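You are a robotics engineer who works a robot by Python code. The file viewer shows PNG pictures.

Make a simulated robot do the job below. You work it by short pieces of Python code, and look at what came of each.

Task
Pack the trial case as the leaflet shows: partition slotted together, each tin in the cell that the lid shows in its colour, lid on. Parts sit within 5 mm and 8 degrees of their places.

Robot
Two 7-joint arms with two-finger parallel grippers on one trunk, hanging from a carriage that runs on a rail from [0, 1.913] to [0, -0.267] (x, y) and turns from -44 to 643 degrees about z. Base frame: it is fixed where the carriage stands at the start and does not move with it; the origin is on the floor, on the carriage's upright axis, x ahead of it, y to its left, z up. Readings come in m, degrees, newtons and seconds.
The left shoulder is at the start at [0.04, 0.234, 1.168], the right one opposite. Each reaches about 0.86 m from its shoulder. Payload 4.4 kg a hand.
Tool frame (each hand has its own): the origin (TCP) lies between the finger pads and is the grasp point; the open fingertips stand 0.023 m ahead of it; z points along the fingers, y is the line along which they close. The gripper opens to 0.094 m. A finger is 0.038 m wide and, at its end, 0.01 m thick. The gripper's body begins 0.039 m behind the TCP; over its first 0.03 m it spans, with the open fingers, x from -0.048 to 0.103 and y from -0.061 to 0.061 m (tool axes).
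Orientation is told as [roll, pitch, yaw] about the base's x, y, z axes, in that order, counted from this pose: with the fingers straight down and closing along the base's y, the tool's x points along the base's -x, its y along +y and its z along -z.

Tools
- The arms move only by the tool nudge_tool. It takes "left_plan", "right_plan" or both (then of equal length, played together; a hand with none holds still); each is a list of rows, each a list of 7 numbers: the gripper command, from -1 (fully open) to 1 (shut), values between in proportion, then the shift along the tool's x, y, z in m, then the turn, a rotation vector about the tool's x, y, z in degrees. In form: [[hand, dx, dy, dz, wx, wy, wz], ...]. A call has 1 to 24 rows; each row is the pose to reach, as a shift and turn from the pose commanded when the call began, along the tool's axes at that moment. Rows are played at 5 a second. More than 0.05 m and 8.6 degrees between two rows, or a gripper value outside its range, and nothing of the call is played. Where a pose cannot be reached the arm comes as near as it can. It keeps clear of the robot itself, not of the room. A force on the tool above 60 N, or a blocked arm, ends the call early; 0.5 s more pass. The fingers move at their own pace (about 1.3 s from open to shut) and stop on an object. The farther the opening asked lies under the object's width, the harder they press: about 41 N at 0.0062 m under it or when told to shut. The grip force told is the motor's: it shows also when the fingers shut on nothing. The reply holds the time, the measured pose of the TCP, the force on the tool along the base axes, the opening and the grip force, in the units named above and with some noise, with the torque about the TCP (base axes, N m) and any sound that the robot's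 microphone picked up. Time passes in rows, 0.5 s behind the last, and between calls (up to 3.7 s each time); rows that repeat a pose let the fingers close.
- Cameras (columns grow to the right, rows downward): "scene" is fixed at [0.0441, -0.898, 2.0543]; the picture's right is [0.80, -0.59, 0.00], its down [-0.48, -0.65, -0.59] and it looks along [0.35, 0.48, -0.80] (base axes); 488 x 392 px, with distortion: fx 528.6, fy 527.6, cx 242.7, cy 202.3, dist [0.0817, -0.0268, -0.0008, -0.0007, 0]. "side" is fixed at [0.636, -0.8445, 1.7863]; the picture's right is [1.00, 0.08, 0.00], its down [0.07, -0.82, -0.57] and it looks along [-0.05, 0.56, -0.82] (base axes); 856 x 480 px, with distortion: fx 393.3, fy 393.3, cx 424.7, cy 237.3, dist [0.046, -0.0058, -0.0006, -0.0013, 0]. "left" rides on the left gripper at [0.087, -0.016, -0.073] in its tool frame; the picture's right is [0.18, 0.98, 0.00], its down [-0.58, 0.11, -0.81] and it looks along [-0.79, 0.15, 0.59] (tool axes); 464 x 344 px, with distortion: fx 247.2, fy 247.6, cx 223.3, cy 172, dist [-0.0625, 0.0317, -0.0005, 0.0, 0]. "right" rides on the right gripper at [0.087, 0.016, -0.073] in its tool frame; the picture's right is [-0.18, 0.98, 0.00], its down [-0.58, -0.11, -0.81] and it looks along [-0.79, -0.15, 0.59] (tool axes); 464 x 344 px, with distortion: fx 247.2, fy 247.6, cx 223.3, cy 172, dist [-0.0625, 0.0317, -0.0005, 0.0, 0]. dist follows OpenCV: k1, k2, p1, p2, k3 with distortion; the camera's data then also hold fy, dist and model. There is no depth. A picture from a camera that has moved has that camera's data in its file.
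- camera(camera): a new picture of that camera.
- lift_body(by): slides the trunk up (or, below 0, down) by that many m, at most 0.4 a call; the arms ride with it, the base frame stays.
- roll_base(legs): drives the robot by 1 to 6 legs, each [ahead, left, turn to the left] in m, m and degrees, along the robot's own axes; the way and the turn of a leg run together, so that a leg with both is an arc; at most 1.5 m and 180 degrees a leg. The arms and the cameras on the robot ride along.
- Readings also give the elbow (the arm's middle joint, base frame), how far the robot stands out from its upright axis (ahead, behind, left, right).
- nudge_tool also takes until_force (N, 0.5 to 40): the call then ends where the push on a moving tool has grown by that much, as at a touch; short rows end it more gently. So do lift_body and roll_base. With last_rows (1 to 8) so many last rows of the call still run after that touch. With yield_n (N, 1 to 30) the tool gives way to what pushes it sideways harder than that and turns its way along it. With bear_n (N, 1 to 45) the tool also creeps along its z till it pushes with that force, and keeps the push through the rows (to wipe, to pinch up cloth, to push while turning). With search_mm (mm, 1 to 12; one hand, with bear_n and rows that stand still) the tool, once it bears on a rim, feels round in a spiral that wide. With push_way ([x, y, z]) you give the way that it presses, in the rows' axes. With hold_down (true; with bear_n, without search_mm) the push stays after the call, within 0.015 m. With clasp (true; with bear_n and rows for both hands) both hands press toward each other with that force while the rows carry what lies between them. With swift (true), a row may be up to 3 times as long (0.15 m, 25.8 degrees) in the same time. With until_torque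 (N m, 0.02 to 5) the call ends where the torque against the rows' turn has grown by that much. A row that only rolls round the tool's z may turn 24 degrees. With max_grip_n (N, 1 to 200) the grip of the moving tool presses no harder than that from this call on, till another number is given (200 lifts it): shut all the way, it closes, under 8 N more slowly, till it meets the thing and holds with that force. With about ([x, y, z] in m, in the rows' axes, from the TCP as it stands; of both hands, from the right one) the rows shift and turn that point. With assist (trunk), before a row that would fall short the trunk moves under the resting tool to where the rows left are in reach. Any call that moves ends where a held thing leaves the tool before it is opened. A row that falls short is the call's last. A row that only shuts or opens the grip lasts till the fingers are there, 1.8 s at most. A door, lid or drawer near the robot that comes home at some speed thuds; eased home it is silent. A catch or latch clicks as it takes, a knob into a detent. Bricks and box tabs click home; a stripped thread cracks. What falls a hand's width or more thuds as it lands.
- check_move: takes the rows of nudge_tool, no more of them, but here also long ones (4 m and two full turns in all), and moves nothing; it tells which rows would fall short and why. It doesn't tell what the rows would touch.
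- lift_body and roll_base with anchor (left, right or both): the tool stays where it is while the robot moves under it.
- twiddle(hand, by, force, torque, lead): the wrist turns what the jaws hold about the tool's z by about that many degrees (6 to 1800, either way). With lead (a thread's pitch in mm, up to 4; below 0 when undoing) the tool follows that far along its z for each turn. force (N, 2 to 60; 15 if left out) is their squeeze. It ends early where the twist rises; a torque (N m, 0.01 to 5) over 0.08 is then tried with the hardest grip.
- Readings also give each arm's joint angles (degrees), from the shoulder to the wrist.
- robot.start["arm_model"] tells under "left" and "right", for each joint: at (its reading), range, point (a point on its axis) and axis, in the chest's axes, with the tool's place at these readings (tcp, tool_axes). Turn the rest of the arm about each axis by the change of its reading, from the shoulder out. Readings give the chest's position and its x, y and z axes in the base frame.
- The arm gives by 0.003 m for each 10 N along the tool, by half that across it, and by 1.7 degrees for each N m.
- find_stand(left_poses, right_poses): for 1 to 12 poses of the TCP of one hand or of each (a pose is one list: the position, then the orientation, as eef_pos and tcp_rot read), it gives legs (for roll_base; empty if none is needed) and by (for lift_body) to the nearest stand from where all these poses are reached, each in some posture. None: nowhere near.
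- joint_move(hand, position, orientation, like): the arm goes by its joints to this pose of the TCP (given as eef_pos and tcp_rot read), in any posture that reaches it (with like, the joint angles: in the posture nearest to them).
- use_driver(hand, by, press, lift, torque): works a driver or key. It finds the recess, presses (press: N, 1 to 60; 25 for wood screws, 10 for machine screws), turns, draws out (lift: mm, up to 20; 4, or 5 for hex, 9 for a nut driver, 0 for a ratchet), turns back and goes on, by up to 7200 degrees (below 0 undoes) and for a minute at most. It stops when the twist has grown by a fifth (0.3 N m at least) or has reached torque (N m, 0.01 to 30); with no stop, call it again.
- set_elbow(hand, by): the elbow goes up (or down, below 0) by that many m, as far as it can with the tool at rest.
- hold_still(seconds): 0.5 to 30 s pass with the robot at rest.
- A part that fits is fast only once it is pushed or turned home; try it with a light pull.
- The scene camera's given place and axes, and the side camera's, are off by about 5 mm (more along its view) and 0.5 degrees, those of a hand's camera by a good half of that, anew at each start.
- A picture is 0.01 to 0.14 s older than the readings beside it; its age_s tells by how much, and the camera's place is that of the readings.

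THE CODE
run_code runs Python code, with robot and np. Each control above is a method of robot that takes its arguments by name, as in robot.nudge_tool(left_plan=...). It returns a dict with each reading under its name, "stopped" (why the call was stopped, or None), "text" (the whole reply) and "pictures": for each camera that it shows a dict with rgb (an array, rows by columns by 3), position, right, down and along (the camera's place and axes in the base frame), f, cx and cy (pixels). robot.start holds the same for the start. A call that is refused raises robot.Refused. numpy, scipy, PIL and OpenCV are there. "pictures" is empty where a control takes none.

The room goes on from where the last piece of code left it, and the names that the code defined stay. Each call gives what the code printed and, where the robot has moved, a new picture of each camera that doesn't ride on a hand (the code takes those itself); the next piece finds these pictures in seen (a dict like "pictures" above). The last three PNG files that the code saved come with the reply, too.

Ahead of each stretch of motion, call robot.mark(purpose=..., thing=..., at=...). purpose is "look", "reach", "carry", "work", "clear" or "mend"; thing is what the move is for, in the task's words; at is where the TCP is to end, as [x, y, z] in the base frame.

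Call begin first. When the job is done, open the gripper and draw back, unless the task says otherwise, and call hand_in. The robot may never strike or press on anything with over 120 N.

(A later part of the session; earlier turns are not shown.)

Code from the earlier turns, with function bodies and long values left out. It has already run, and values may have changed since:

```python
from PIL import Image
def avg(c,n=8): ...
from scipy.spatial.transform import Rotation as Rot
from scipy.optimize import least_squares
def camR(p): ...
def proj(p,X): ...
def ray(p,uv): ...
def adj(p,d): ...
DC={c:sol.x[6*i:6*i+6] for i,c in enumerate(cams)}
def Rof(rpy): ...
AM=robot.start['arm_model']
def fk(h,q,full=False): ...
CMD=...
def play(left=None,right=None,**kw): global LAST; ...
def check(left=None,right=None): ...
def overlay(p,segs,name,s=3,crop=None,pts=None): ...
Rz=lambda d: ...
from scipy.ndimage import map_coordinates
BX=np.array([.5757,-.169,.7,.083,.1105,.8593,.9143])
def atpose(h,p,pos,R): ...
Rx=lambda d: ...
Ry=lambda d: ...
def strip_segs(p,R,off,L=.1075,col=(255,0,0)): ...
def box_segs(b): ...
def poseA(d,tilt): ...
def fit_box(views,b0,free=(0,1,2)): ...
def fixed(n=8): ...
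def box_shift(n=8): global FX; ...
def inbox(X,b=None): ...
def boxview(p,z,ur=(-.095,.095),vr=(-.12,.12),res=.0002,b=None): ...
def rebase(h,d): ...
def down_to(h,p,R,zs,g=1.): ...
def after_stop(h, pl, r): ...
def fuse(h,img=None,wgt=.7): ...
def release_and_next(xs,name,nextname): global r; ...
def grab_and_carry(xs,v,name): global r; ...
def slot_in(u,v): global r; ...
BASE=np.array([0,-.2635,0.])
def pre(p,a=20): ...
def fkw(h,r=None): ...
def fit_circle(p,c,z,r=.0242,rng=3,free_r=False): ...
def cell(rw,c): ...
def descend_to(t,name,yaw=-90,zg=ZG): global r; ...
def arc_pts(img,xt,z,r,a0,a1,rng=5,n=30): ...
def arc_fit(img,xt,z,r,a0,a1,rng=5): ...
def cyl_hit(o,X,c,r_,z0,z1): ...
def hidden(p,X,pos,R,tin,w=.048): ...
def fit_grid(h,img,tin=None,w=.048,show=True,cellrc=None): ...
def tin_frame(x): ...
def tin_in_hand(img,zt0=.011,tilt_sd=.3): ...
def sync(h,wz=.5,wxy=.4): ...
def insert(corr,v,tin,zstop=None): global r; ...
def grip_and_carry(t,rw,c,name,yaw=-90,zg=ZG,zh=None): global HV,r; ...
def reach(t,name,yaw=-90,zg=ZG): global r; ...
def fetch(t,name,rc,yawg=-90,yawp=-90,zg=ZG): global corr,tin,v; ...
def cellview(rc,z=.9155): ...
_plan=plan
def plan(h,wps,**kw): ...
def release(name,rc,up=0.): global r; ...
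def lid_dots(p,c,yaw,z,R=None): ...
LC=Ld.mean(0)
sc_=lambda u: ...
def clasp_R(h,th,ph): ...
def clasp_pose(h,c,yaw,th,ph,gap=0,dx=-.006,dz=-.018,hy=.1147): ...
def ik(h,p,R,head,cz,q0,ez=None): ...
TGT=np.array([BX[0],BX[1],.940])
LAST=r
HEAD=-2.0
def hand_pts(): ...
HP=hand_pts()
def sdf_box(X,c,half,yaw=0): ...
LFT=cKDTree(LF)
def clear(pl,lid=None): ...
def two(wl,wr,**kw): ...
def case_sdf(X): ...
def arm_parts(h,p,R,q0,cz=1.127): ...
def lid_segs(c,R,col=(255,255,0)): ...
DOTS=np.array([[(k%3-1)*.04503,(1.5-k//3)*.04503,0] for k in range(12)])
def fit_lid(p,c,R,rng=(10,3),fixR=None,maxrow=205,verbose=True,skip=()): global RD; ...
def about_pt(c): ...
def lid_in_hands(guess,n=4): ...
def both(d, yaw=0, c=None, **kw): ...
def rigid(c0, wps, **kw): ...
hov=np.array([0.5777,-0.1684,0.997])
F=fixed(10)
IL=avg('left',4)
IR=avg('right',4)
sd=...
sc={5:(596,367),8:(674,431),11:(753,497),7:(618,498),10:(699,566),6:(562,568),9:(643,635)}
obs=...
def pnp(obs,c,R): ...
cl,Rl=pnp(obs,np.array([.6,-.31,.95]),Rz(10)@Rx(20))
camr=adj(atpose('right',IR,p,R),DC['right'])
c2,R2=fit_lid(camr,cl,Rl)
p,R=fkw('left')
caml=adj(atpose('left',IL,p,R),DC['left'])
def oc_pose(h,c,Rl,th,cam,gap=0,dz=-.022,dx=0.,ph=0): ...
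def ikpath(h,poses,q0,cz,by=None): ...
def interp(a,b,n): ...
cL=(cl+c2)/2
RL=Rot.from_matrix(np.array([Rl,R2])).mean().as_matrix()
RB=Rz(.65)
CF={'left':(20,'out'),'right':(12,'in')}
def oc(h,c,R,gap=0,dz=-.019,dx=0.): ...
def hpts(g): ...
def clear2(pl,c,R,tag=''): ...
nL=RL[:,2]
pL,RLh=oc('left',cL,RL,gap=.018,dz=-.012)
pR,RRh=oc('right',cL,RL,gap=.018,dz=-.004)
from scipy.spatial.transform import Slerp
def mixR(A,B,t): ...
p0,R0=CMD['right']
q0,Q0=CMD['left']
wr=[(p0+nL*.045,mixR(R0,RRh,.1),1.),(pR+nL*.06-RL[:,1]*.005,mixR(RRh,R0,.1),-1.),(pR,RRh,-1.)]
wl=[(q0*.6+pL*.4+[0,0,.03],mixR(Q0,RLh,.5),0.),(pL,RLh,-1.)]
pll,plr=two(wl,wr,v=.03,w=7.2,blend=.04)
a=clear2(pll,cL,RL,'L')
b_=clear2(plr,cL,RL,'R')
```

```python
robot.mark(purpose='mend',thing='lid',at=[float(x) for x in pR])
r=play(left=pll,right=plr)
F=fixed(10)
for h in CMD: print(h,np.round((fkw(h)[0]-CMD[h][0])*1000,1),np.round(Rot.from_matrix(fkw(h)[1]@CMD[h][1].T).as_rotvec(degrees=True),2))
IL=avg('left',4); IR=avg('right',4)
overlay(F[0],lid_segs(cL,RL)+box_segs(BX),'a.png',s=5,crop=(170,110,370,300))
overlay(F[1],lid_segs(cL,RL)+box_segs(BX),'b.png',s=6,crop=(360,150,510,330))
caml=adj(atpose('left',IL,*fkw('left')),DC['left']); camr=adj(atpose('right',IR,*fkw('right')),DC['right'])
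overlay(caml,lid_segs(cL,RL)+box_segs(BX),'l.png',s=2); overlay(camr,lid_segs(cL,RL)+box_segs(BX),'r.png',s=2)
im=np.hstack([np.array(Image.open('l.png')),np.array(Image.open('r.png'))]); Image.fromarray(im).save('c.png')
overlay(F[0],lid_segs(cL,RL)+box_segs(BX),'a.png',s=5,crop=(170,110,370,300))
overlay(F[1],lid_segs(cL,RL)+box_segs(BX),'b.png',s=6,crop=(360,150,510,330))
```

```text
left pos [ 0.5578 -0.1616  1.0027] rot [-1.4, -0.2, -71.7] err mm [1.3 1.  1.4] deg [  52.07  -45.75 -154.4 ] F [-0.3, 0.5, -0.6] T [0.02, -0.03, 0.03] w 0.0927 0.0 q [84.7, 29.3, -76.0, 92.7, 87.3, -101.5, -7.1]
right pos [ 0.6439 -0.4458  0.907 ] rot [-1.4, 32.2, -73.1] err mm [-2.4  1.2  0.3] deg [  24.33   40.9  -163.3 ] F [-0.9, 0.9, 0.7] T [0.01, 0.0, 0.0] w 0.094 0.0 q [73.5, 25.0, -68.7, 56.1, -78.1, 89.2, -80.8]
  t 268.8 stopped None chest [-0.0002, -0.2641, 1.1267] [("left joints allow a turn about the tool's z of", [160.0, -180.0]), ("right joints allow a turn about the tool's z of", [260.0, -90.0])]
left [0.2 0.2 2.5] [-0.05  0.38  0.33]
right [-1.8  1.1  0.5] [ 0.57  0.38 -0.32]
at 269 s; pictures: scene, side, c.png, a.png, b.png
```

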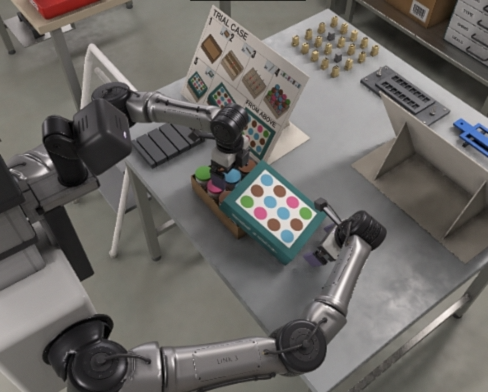

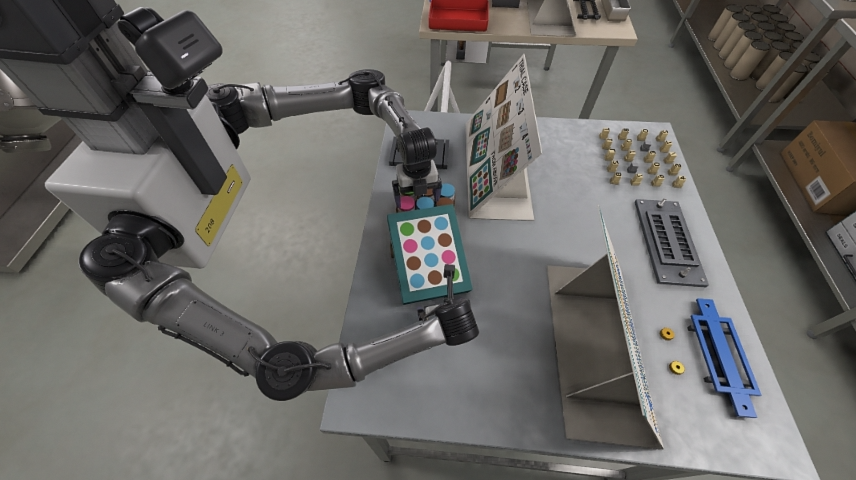

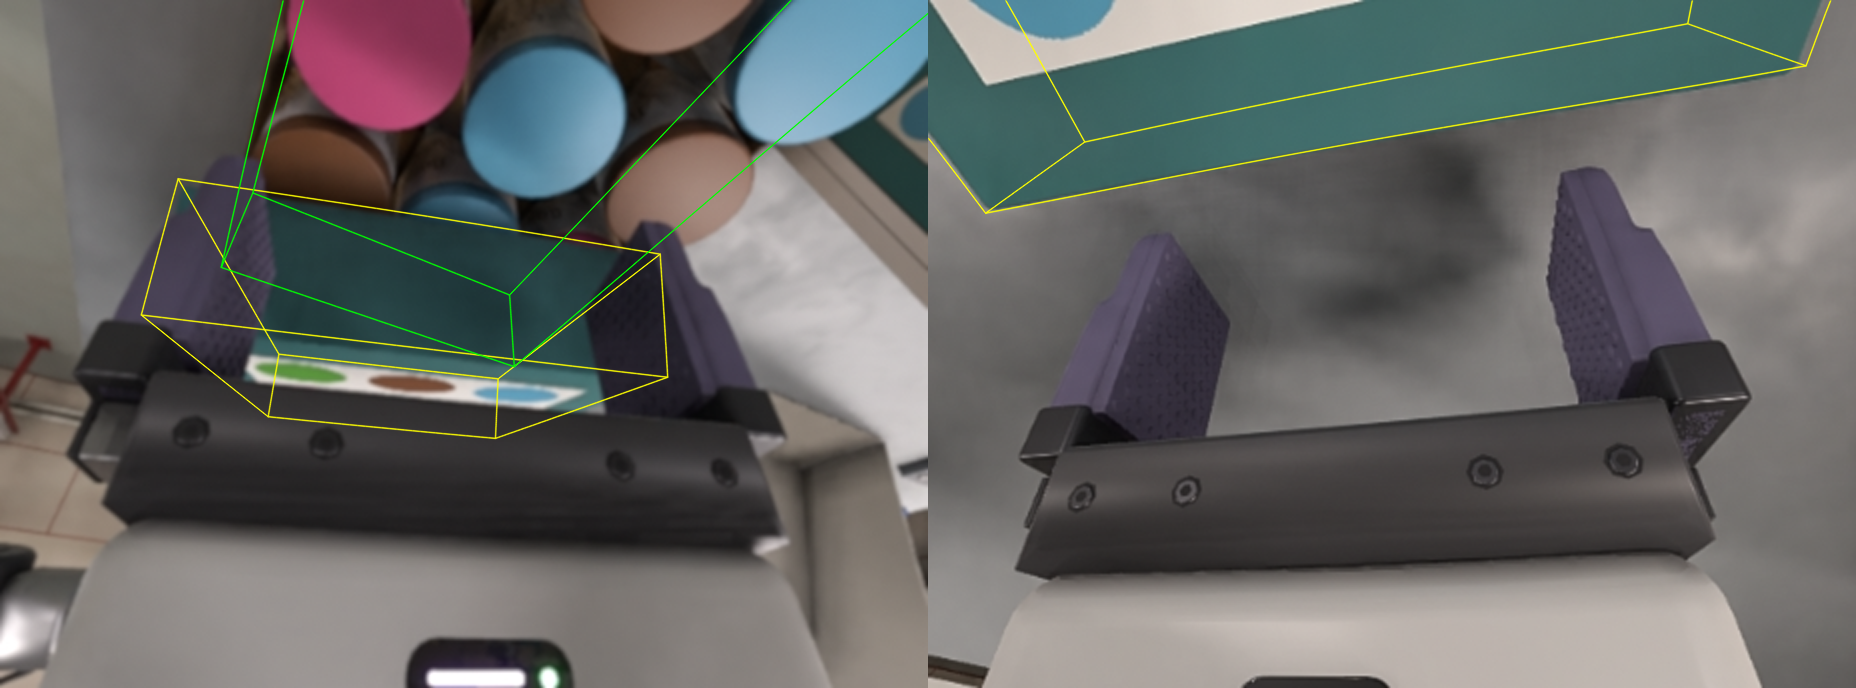

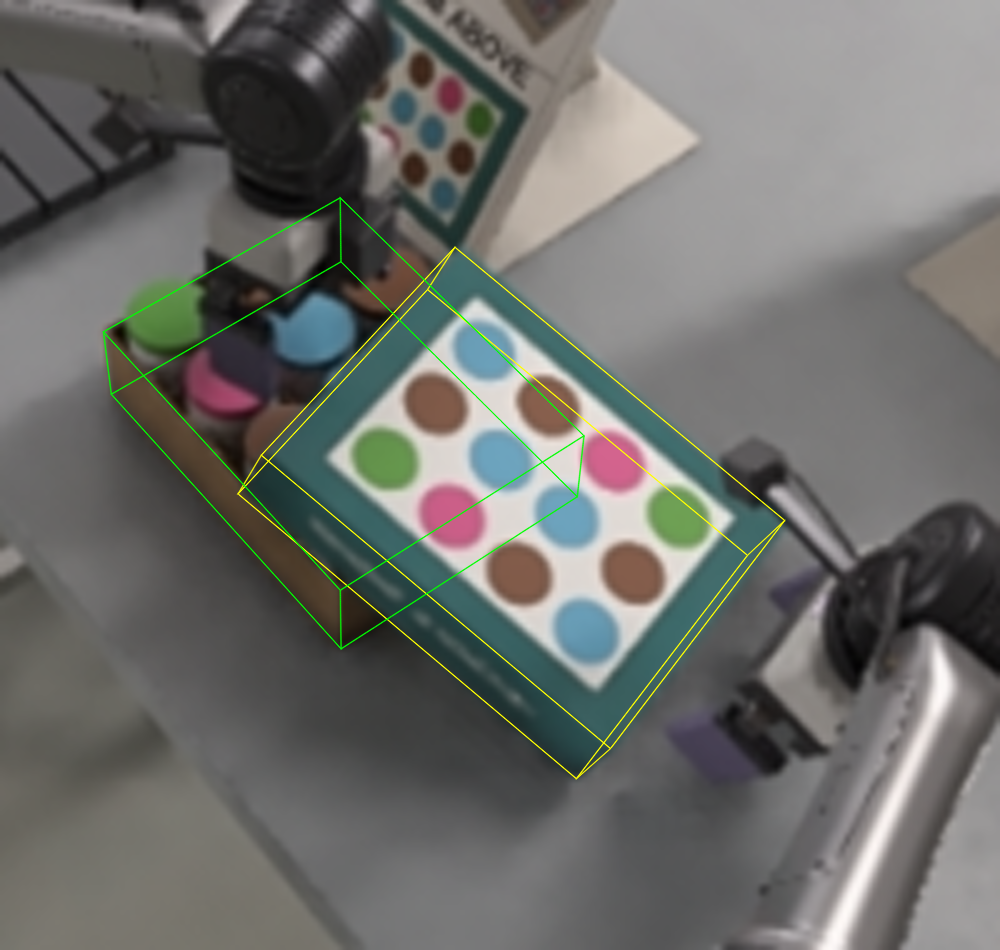

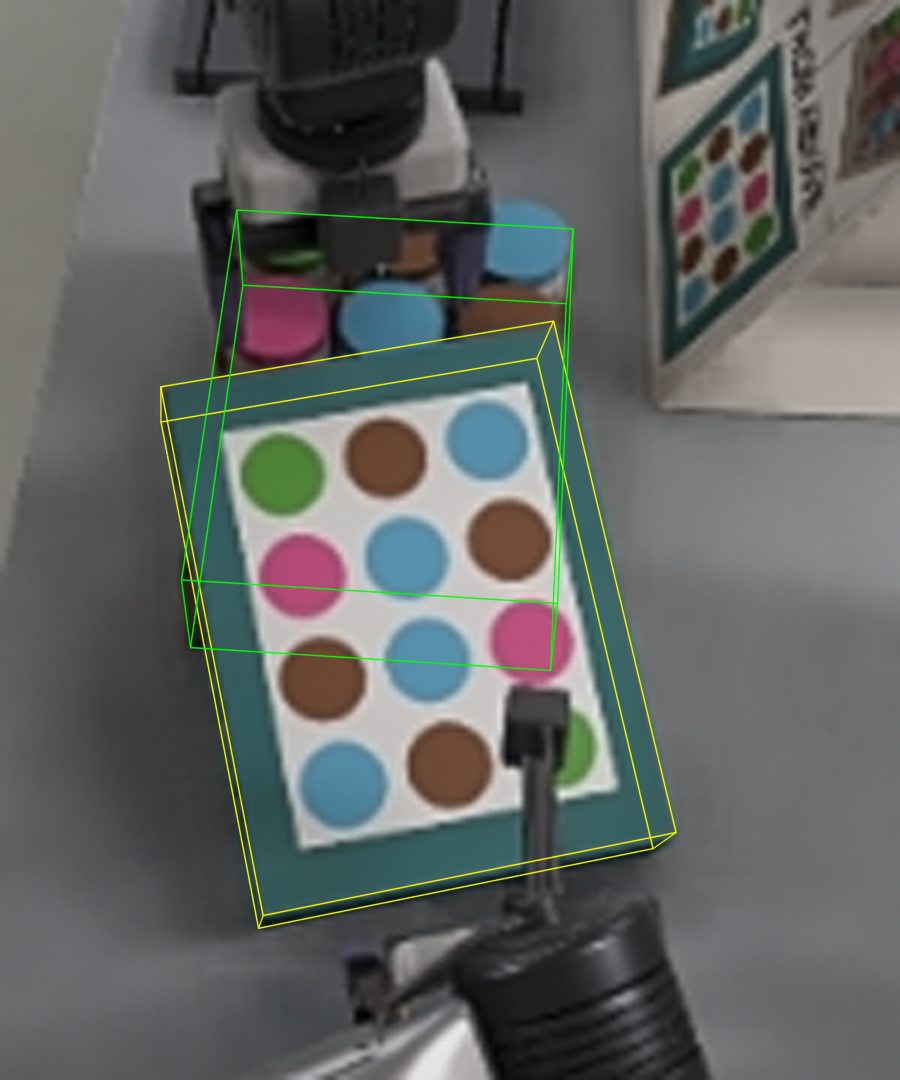

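```python
R0=np.diag([-1.,1,-1]); print(np.round(Rot.from_matrix(Rof(LAST['left_tcp_rot'])@CMD['left'][1].T).as_rotvec(degrees=True),2), LC)
def dot_edges(p,cc,RR,g,r=.018,maxrow=9999,skip=()):
    t=np.linspace(0,2*np.pi,28,endpoint=False); E=[]; im=p['rgb'].astype(np.float32).min(2)
    for k in range(12):
        if k in skip: continue
        X=cc+(DOTS[k]+r*np.c_[np.cos(t),np.sin(t),0*t])@RR.T; Y=(X-p['position'])@camR(p).T
        if (Y[:,2]<.03).any() or (np.hypot(Y[:,0],Y[:,1])>1.25*Y[:,2]).any(): continue
        uv=proj(p,X); tg=np.roll(uv,-1,0)-np.roll(uv,1,0); n=np.c_[tg[:,1],-tg[:,0]]; n/=np.linalg.norm(n,axis=1)[:,None]; n*=np.sign(np.sum(n*(uv-uv.mean(0)),1))[:,None]
        tt=np.arange(-g-1,g+1.01,.2); e=[]
        for a,nn in zip(uv,n):
            Pp=a+tt[:,None]*nn
            if Pp.min()<1 or Pp[:,0].max()>im.shape[1]-2 or Pp[:,1].max()>min(maxrow,im.shape[0]-2): continue
            pr=map_coordinates(im,[Pp[:,1],Pp[:,0]],order=1); d=pr[8:]-pr[:-8]; j=np.argmax(d)
            if d[j]>25 and 0<j<len(d)-1:
                kk=np.arange(max(j-4,0),min(j+5,len(d))); wv=np.clip(d[kk]-.6*d[j],0,None); e.append(a+nn*np.sum(tt[kk+4]*wv)/wv.sum())
        if len(e)>4: E.append((k,ray(p,np.array(e))))
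    return E
def fit_lid2(cams,c,R,rng=(2,1,1),skips=None):
    v=np.zeros(6+len(cams)); pose=lambda v:(np.array(c)+v[:3],Rot.from_rotvec(v[3:6]*10).as_matrix()@R)
    for g in rng:
        cc,RR=pose(v); Es=[dot_edges(p,cc,RR,g,skip=(skips or {}).get(i,())) for i,p in enumerate(cams)]
        def res(v):
            cc,RR=pose(v); out=[v/np.array([.02]*3+[np.radians(5)/10]*3+[.001]*len(cams))]
            for i,(p,E) in enumerate(zip(cams,Es)):
                for k,d in E:
                    s=((cc-p['position'])@RR[:,2])/(d@RR[:,2]); Y=(p['position']+d*s[:,None]-cc)@RR; out.append((np.linalg.norm((Y-DOTS[k])[:,:2],axis=1)-.018-v[6+i])/(s/p['f']*.15))
            return np.concatenate(out)
        s=least_squares(res,v,loss='cauchy',x_scale=.001); v=s.x
    cc,RR=pose(v); print('lid',np.round(cc,4),'rot',np.round(Rot.from_matrix(RR).as_euler('xyz',degrees=True),2),'r',np.round(.018+v[6:],4),[len(E) for E in Es],'med',round(np.median(abs(s.fun)),2)); return cc,RR
cF,RF=fit_lid2(F,cl,Rl,skips={1:(11,8)})
for sx in(-1,1):
    for sy in (-1,1): print(sx,sy,np.round(cF+RF@[sx*.0873,sy*.1147,-.0484],4))
overlay(caml,lid_segs(cF,RF)+box_segs(BX),'a.png',s=4,crop=(50,60,380,240)); overlay(camr,lid_segs(cF,RF),'b.png',s=3,crop=(0,0,464,200))
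```

```text
[0.01 0.38 0.43] [ 0.7856 -0.4977  0.9083]
lid [ 0.6022 -0.3053  0.9474] rot [20.44  1.72 17.68] r [0.0177 0.018 ] [12, 10] med 0.37
-1 -1 [ 0.5441 -0.4189  0.8647]
-1 1 [ 0.4811 -0.2133  0.9448]
1 -1 [ 0.7104 -0.3659  0.8594]
1 1 [ 0.6474 -0.1603  0.9395]
at 269 s; pictures: a.png, b.png
```

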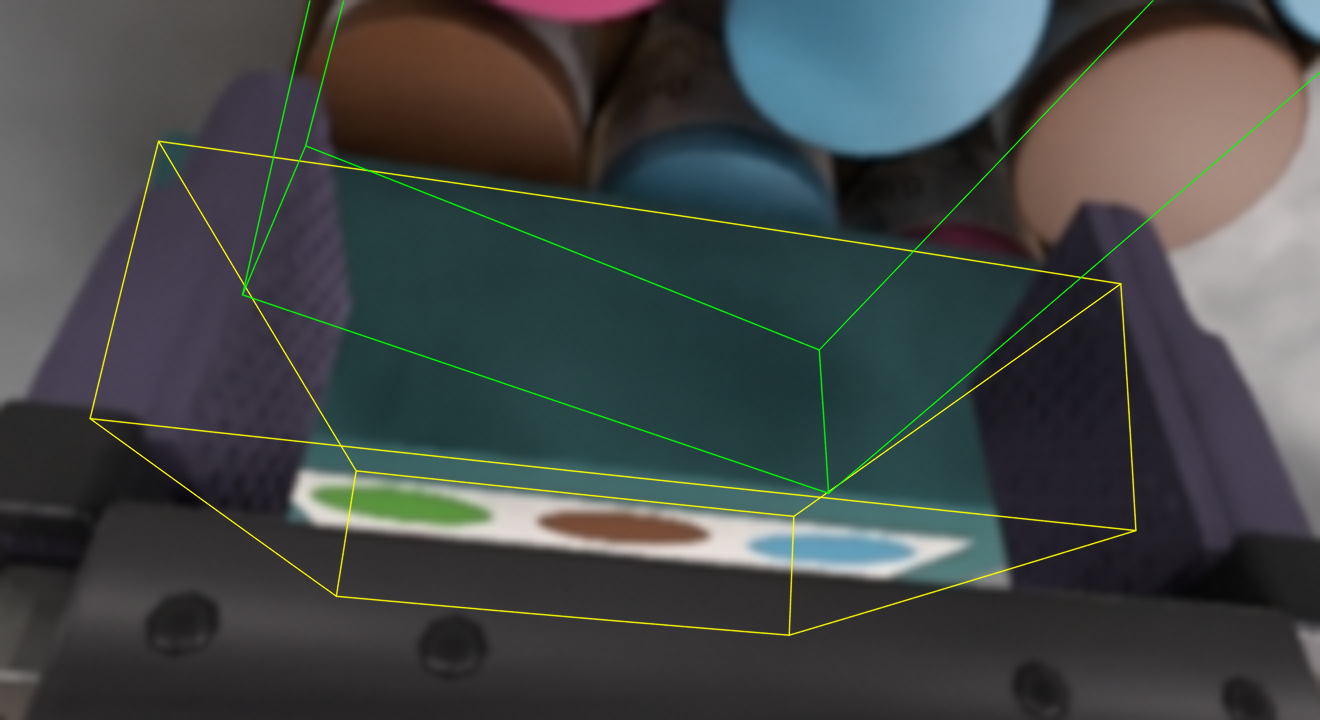

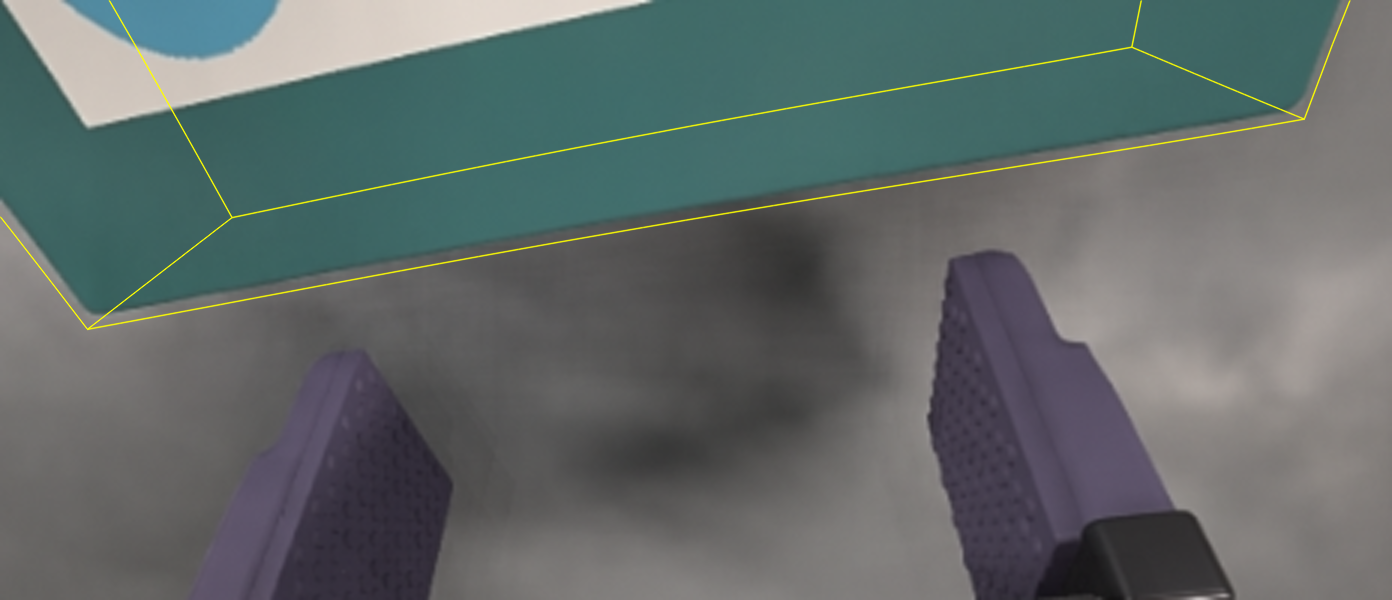

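```python
for h in CMD:
    est=.6*fkw(h)[0]+.4*np.array(LAST[h+'_eef_pos']); CMD[h][0]=CMD[h][0]+.8*(est-CMD[h][0])
cL=np.array([.6010,-.3035,.9466]); RL=Rot.from_euler('xyz',[20,1.3,17.8],degrees=True).as_matrix()
W={h:[(*oc(h,cL,RL,gap=.007),-1.),(*oc(h,cL,RL,gap=-.004),-1.)] for h in CMD}
pll,plr=two(W['left'],W['right'],v=.008,blend=.006,ease=(.15,.5))
pll+= [pll[-1]]*2; plr+=[plr[-1]]*2
print(len(pll)); clear2(pll,cL,RL,'L'); clear2(plr,cL,RL,'R')
robot.mark(purpose='mend',thing='lid',at=[float(x) for x in plr[-1][0]])
r=play(left=pll,right=plr)
for h in CMD: print(h,np.round(RL.T@(fkw(h)[0]-CMD[h][0])*1000,1),np.round(RL.T@Rot.from_matrix(fkw(h)[1]@CMD[h][1].T).as_rotvec(degrees=True),2),'F lid axes',np.round(RL.T@r[h+'_mean force'],1),'T',np.round(RL.T@r[h+'_torque'],2))
F=fixed(8); IL=avg('left',4); IR=avg('right',4)
cF,RF=fit_lid2(F,cF,RF,skips={1:(11,8)})
caml=adj(atpose('left',IL,*fkw('left')),DC['left']); camr=adj(atpose('right',IR,*fkw('right')),DC['right'])
def hands_png(c,R,name='c.png'):
    overlay(caml,lid_segs(c,R)+box_segs(BX),'l.png',s=2); overlay(camr,lid_segs(c,R)+box_segs(BX),'r.png',s=2)
    Image.fromarray(np.hstack([np.array(Image.open('l.png')),np.array(Image.open('r.png'))])).save(name)
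hands_png(cL,RL)
overlay(F[0],[],'a.png',s=5,crop=(170,110,370,300))
overlay(F[1],[],'b.png',s=6,crop=(360,150,510,330))
```

```text
7
L min mm table, leaflet, case, lid(fingers), lid(body) [104. 135.  26.  -5.  43.]
R min mm table, leaflet, case, lid(fingers), lid(body) [  7. 236.  80.  -5.  43.]
left pos [ 0.5621 -0.1776  0.9902] rot [-1.4, 0.5, -72.2] err mm [-0.4  2.8  2.1] deg [0.45 0.25 0.  ] F [-3.4, 13.1, 4.4] T [0.18, 0.13, -0.17] w 0.0927 0.0 q [83.9, 26.7, -76.9, 90.3, 86.0, -101.1, -7.5]
right pos [ 0.6399 -0.4282  0.8973] rot [-1.8, 31.6, -73.3] err mm [ 1.8 -5.7 -2. ] deg [-0.44  0.1  -0.15] F [3.8, -12.1, -4.9] T [-0.22, -0.13, 0.18] w 0.094 0.0 q [72.8, 24.0, -69.4, 57.6, -79.1, 87.9, -78.8]
  t 270.5 stopped None chest [-0.0001, -0.2641, 1.1267] [('left_mean force', [-3.65, 11.48, 4.95]), ('right_mean force', [3.4, -12.1, -4.62]), ("left joints allow a turn about the tool's z of", [160.0, -180.0]), ("right joints allow a turn about the tool's z of", [250.0, -90.0])]
left [-0.   3.4  1.1] [ 0.56  0.22 -0.13] F lid axes [-0.1 13.   0.5] T [ 0.21  0.01 -0.18]
right [ 0.1 -6.2  0.8] [-0.43  0.19 -0.23] F lid axes [ -0.4 -13.4  -0.1] T [-0.25  0.01  0.18]
lid [ 0.6026 -0.3066  0.9472] rot [20.53  1.5  17.8 ] r [0.0177 0.018 ] [12, 10] med 0.34
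at 270 s; pictures: scene, side, c.png, a.png, b.png
```

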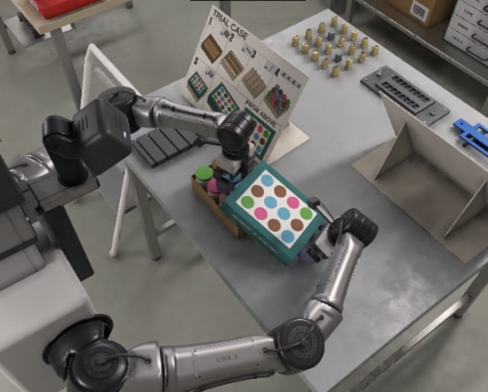

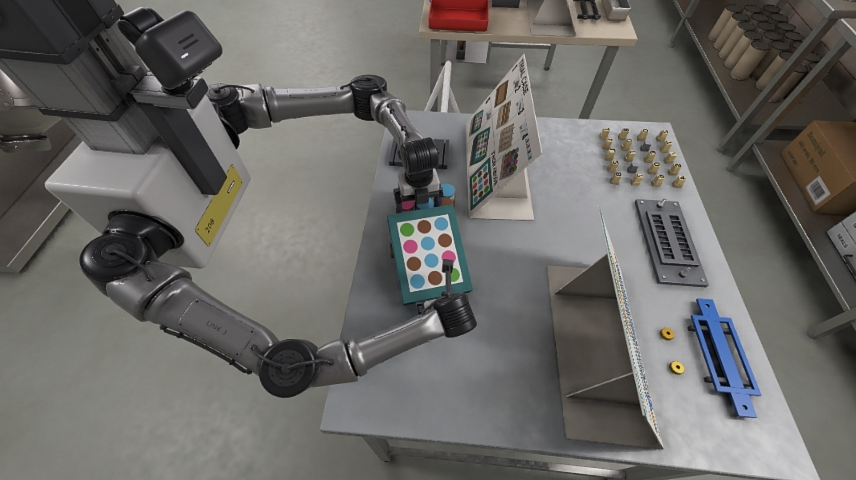

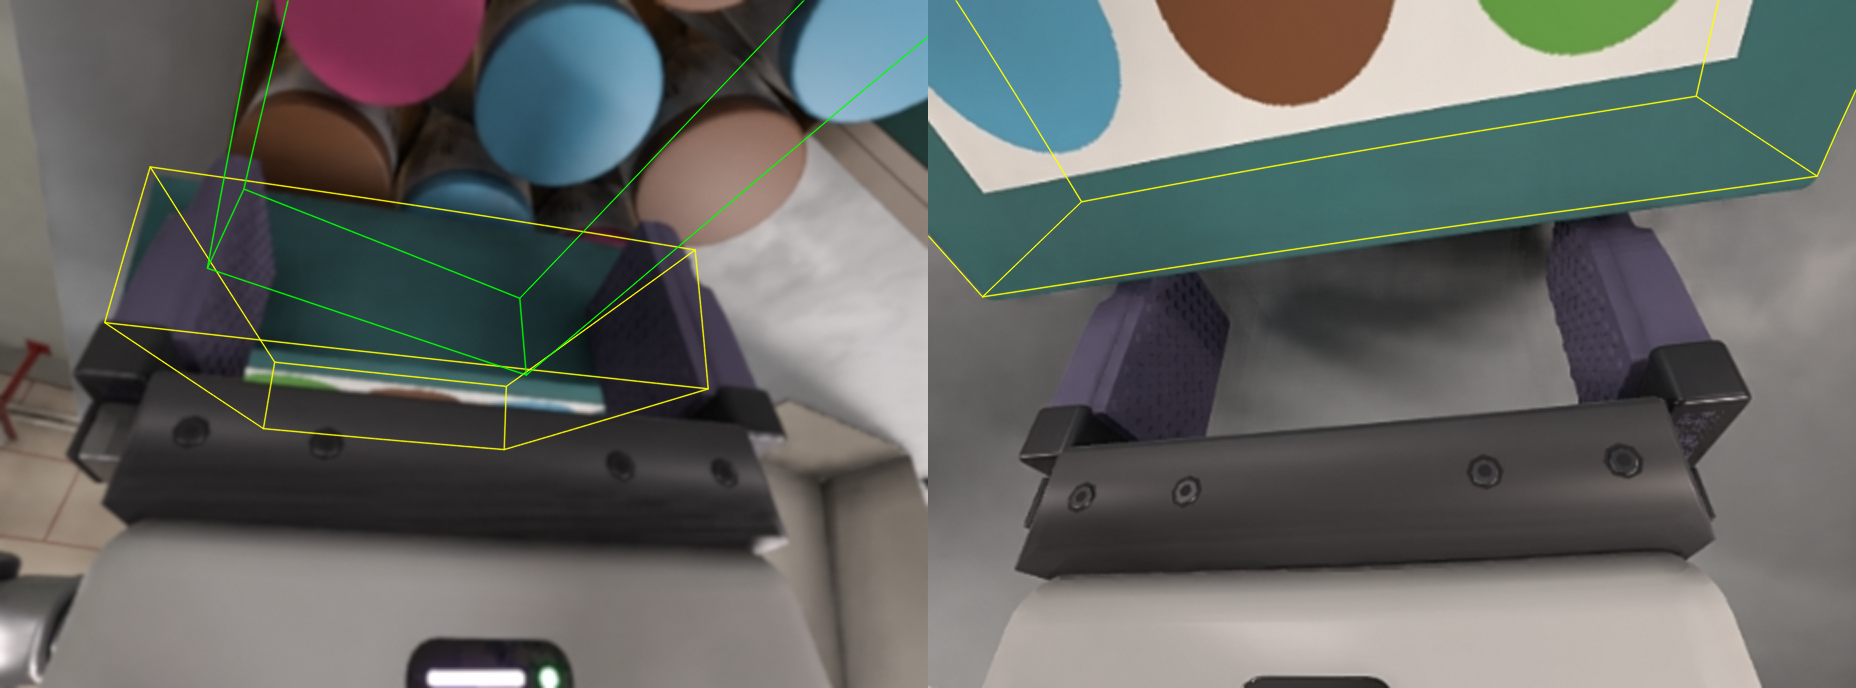

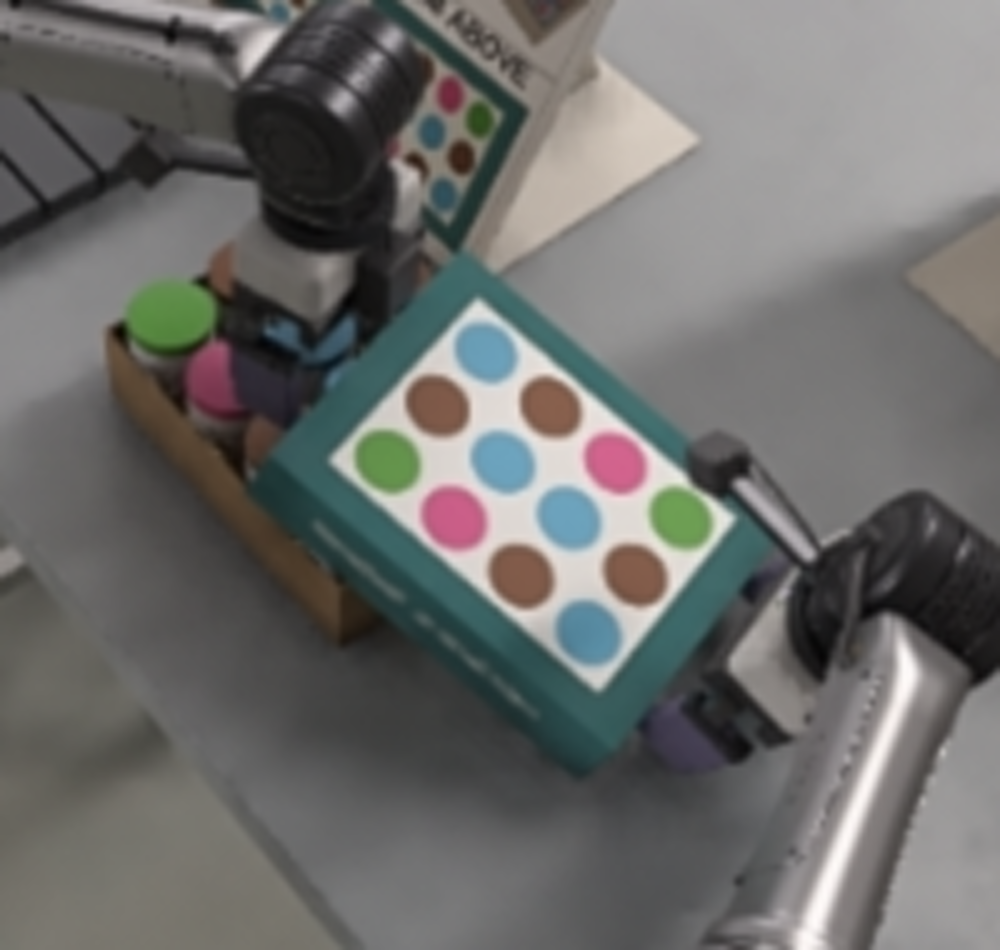

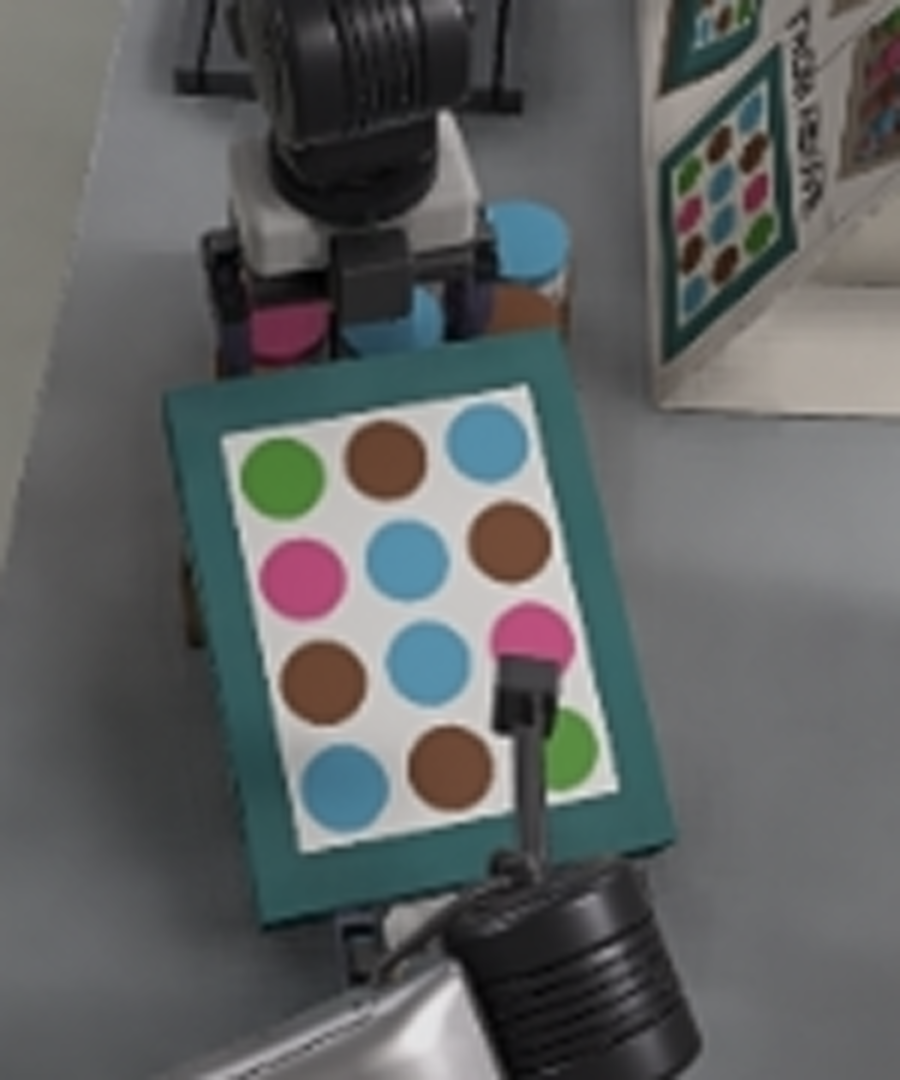

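```python
LID=[np.array([.6014,-.3048,.9464]),RL.copy()]   # model pose of the held lid
REL={h:[RL.T@(CMD[h][0]-LID[0]),RL.T@CMD[h][1]] for h in CMD}
def lidrows(path,sq=None):
    out=[]
    for h,s in(('left',1),('right',-1)):
        out.append([(c+R@(REL[h][0]-np.array([0,s*(0 if sq is None else sq[i]),0])),R@REL[h][1],-1.) for i,(c,R,g) in enumerate(path)])
    return out
eul=lambda r,p,y:Rot.from_euler('xyz',[r,p,y],degrees=True).as_matrix()
SK=np.array([[x,y,z] for z in(-.0484,-.04,-.03) for x,y in [(sx*.0863,t) for sx in(-1,1) for t in np.linspace(-.1137,.1137,60)]+[(t,sy*.1137) for sy in(-1,1) for t in np.linspace(-.0863,.0863,45)]])
TINS=np.array([np.array(BX[:2])+(Rz(BX[2])@[i*.054,j*.054,0])[:2] for i in(-1,0,1) for j in(-1.5,-.5,.5,1.5)])
def skirt_clear(c,R):
    X=c+SK@R.T; dr=np.linalg.norm(X[:,None,:2]-TINS[None],axis=2).min(1)-.0235; dz=X[:,2]-.938
    dt=np.where((dr<0)&(dz<0),np.maximum(dr,dz),np.hypot(np.clip(dr,0,None),np.clip(dz,0,None)))
    return dt.min(),sdf_box(X,np.array([BX[0],BX[1],.888]),[.083,.11,.028],BX[2]).min(),X[:,2].min()-.8595
wps=[(LID[0]+[0,0,.028],eul(16,1,17.5),-1.),(np.array([.596,-.287,1.002]),eul(2,0,12),-1.),(np.array([.588,-.262,1.008]),eul(0,0,6),-1.)]
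path=_plan('left',wps,start=(LID[0],LID[1],-1.),v=.009,w=2.6,blend=.02,ease=(.25,.3))
path=[(LID[0],LID[1],-1.)]*2+path; sq=[.002]+[.004]*(len(path)-1)
pll,plr=lidrows(path,sq); print(len(path))
for (c,R,g),a,b_ in zip(path,pll,plr): print(np.round(c,3),np.round(Rot.from_matrix(R).as_euler('xyz',degrees=True),1),np.round(np.array(skirt_clear(c,R))*1000),np.round(a[0],3),np.round(b_[0],3))
clear2(pll,LC,np.eye(3),'L'); clear2(plr,LC,np.eye(3),'R'); check(left=pll,right=plr)
```

```text
18
[ 0.601 -0.305  0.946] [20.   1.3 17.8] [-0.  1.  1.] [ 0.563 -0.182  0.987] [ 0.638 -0.421  0.9  ]
[ 0.601 -0.305  0.946] [20.   1.3 17.8] [-0.  1.  1.] [ 0.564 -0.184  0.987] [ 0.637 -0.419  0.901]
[ 0.601 -0.305  0.949] [19.6  1.3 17.8] [-0.  3.  4.] [ 0.564 -0.184  0.989] [ 0.637 -0.419  0.905]
[ 0.601 -0.305  0.954] [18.9  1.2 17.7] [-0.  6. 10.] [ 0.563 -0.183  0.992] [ 0.637 -0.42   0.911]
[ 0.601 -0.305  0.96 ] [18.   1.2 17.6] [ 0. 10. 18.] [ 0.563 -0.182  0.996] [ 0.637 -0.42   0.919]
[ 0.601 -0.304  0.968] [16.9  1.1 17.6] [ 4. 15. 28.] [ 0.563 -0.181  1.001] [ 0.637 -0.42   0.929]
[ 0.6   -0.302  0.976] [15.4  1.  17.3] [ 9. 20. 38.] [ 0.563 -0.178  1.006] [ 0.636 -0.419  0.94 ]
[ 0.6  -0.3   0.98] [13.1  0.9 16.3] [10. 23. 46.] [ 0.564 -0.175  1.005] [ 0.634 -0.419  0.949]
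[ 0.599 -0.298  0.985] [10.7  0.8 15.4] [11. 27. 55.] [ 0.565 -0.171  1.004] [ 0.632 -0.419  0.959]
[ 0.598 -0.295  0.989] [ 8.4  0.6 14.5] [12. 30. 64.] [ 0.566 -0.167  1.003] [ 0.63  -0.417  0.968]
[ 0.598 -0.292  0.993] [ 6.1  0.4 13.6] [13. 33. 73.] [ 0.566 -0.163  1.002] [ 0.627 -0.415  0.978]
[ 0.596 -0.289  0.997] [ 3.8  0.2 12.7] [14. 34. 81.] [ 0.567 -0.159  1.   ] [ 0.624 -0.413  0.986]
[ 0.595 -0.284  1.   ] [ 1.8  0.  11.5] [15. 36. 88.] [ 0.569 -0.154  0.999] [ 0.621 -0.409  0.994]
[ 0.593 -0.277  1.004] [1.2 0.  9.7] [18. 39. 93.] [ 0.57  -0.146  1.001] [ 0.615 -0.403  0.999]
[ 0.591 -0.271  1.006] [0.8 0.  8.3] [20. 41. 96.] [ 0.572 -0.14   1.002] [ 0.609 -0.398  1.002]
[ 0.59  -0.267  1.007] [0.4 0.  7.2] [21. 42. 98.] [ 0.573 -0.135  1.002] [ 0.605 -0.394  1.004]
[ 0.589 -0.264  1.008] [0.1 0.  6.4] [21. 43. 99.] [ 0.574 -0.132  1.003] [ 0.603 -0.391  1.005]
[ 0.588 -0.262  1.008] [0. 0. 6.] [ 22.  44. 100.] [ 0.574 -0.13   1.003] [ 0.601 -0.389  1.006]
L min mm table, leaflet, case, lid(fingers), lid(body) [103. 122.  24. 219. 217.]
R min mm table, leaflet, case, lid(fingers), lid(body) [ 10. 227.  78.  -0.  -2.]
18 rows: every row is in reach
at 270 s; pictures: scene, side
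```

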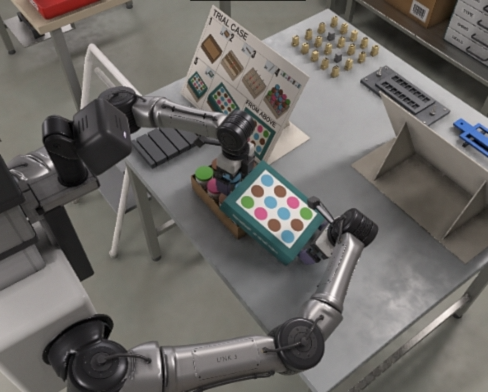

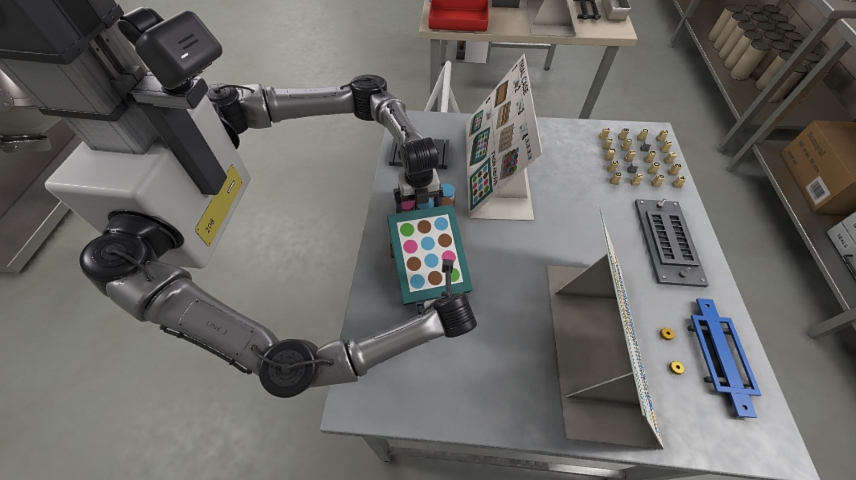

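```python
robot.mark(purpose='carry',thing='lid',at=[float(x) for x in plr[-1][0]])
r=play(left=pll,right=plr)
LID=[path[-1][0].copy(),path[-1][1].copy()]; REL={h:[LID[1].T@(CMD[h][0]-LID[0]),LID[1].T@CMD[h][1]] for h in CMD}
def status(skips=None):
    global F,IL,IR,caml,camr,cF,RF
    Rm=LID[1]
    for h in CMD: print(h,np.round(Rm.T@(fkw(h)[0]-CMD[h][0])*1000,1),np.round(Rm.T@Rot.from_matrix(fkw(h)[1]@CMD[h][1].T).as_rotvec(degrees=True),2),'F',np.round(Rm.T@LAST.get(h+'_mean force',LAST[h+'_wrist_force']),1),'T',np.round(Rm.T@LAST[h+'_torque'],2))
    F=fixed(10); IL=avg('left',4); IR=avg('right',4)
    print('model',np.round(LID[0],4),np.round(Rot.from_matrix(Rm).as_euler('xyz',degrees=True),2))
    cF,RF=fit_lid2(F,LID[0],LID[1],rng=(3,1.5,1),skips=skips)
    caml=adj(atpose('left',IL,*fkw('left')),DC['left']); camr=adj(atpose('right',IR,*fkw('right')),DC['right'])
    hands_png(cF,RF)
    overlay(F[0],lid_segs(cF,RF),'a.png',s=5,crop=(160,100,360,290))
    overlay(F[1],lid_segs(cF,RF),'b.png',s=6,crop=(360,130,510,310))
status()
```

```text
left pos [ 0.5736 -0.1219  1.0023] rot [-0.2, -18.9, -83.7] err mm [-0.5  8.  -0.3] deg [1.07 0.31 0.23] F [-2.7, 23.6, 0.0] T [0.33, 0.03, -0.36] w 0.0927 0.3 q [77.7, 38.4, -67.1, 94.2, 90.5, -89.2, -27.9]
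right pos [ 0.605  -0.3983  1.0051] rot [-0.3, 10.9, -84.0] err mm [ 3.6 -9.1 -0.8] deg [-1.12  0.18  0.06] F [3.1, -23.6, 0.1] T [-0.44, -0.05, 0.2] w 0.094 0.0 q [85.1, 26.2, -75.2, 78.5, -88.8, 94.2, -45.8]
  t 274.3 stopped None chest [-0.0002, -0.2641, 1.1267] [("left joints allow a turn about the tool's z of", [140.0, -200.0]), ("right joints allow a turn about the tool's z of", [220.0, -120.0])]
left [ 1.   7.4 -0.4] [1.14 0.31 0.18] F [-0.2 23.8  0. ] T [ 0.33 -0.   -0.36]
right [ 2.2 -9.2  0.6] [-1.17  0.35 -0.03] F [  0.6 -23.8   0.1] T [-0.44 -0.    0.2 ]
model [ 0.588 -0.262  1.008] [0. 0. 6.]
lid [ 0.5914 -0.2627  1.0056] rot [-0.15  1.79  6.06] r [0.0176 0.0179] [12, 9] med 0.43
at 274 s; pictures: scene, side, c.png, a.png, b.png
```

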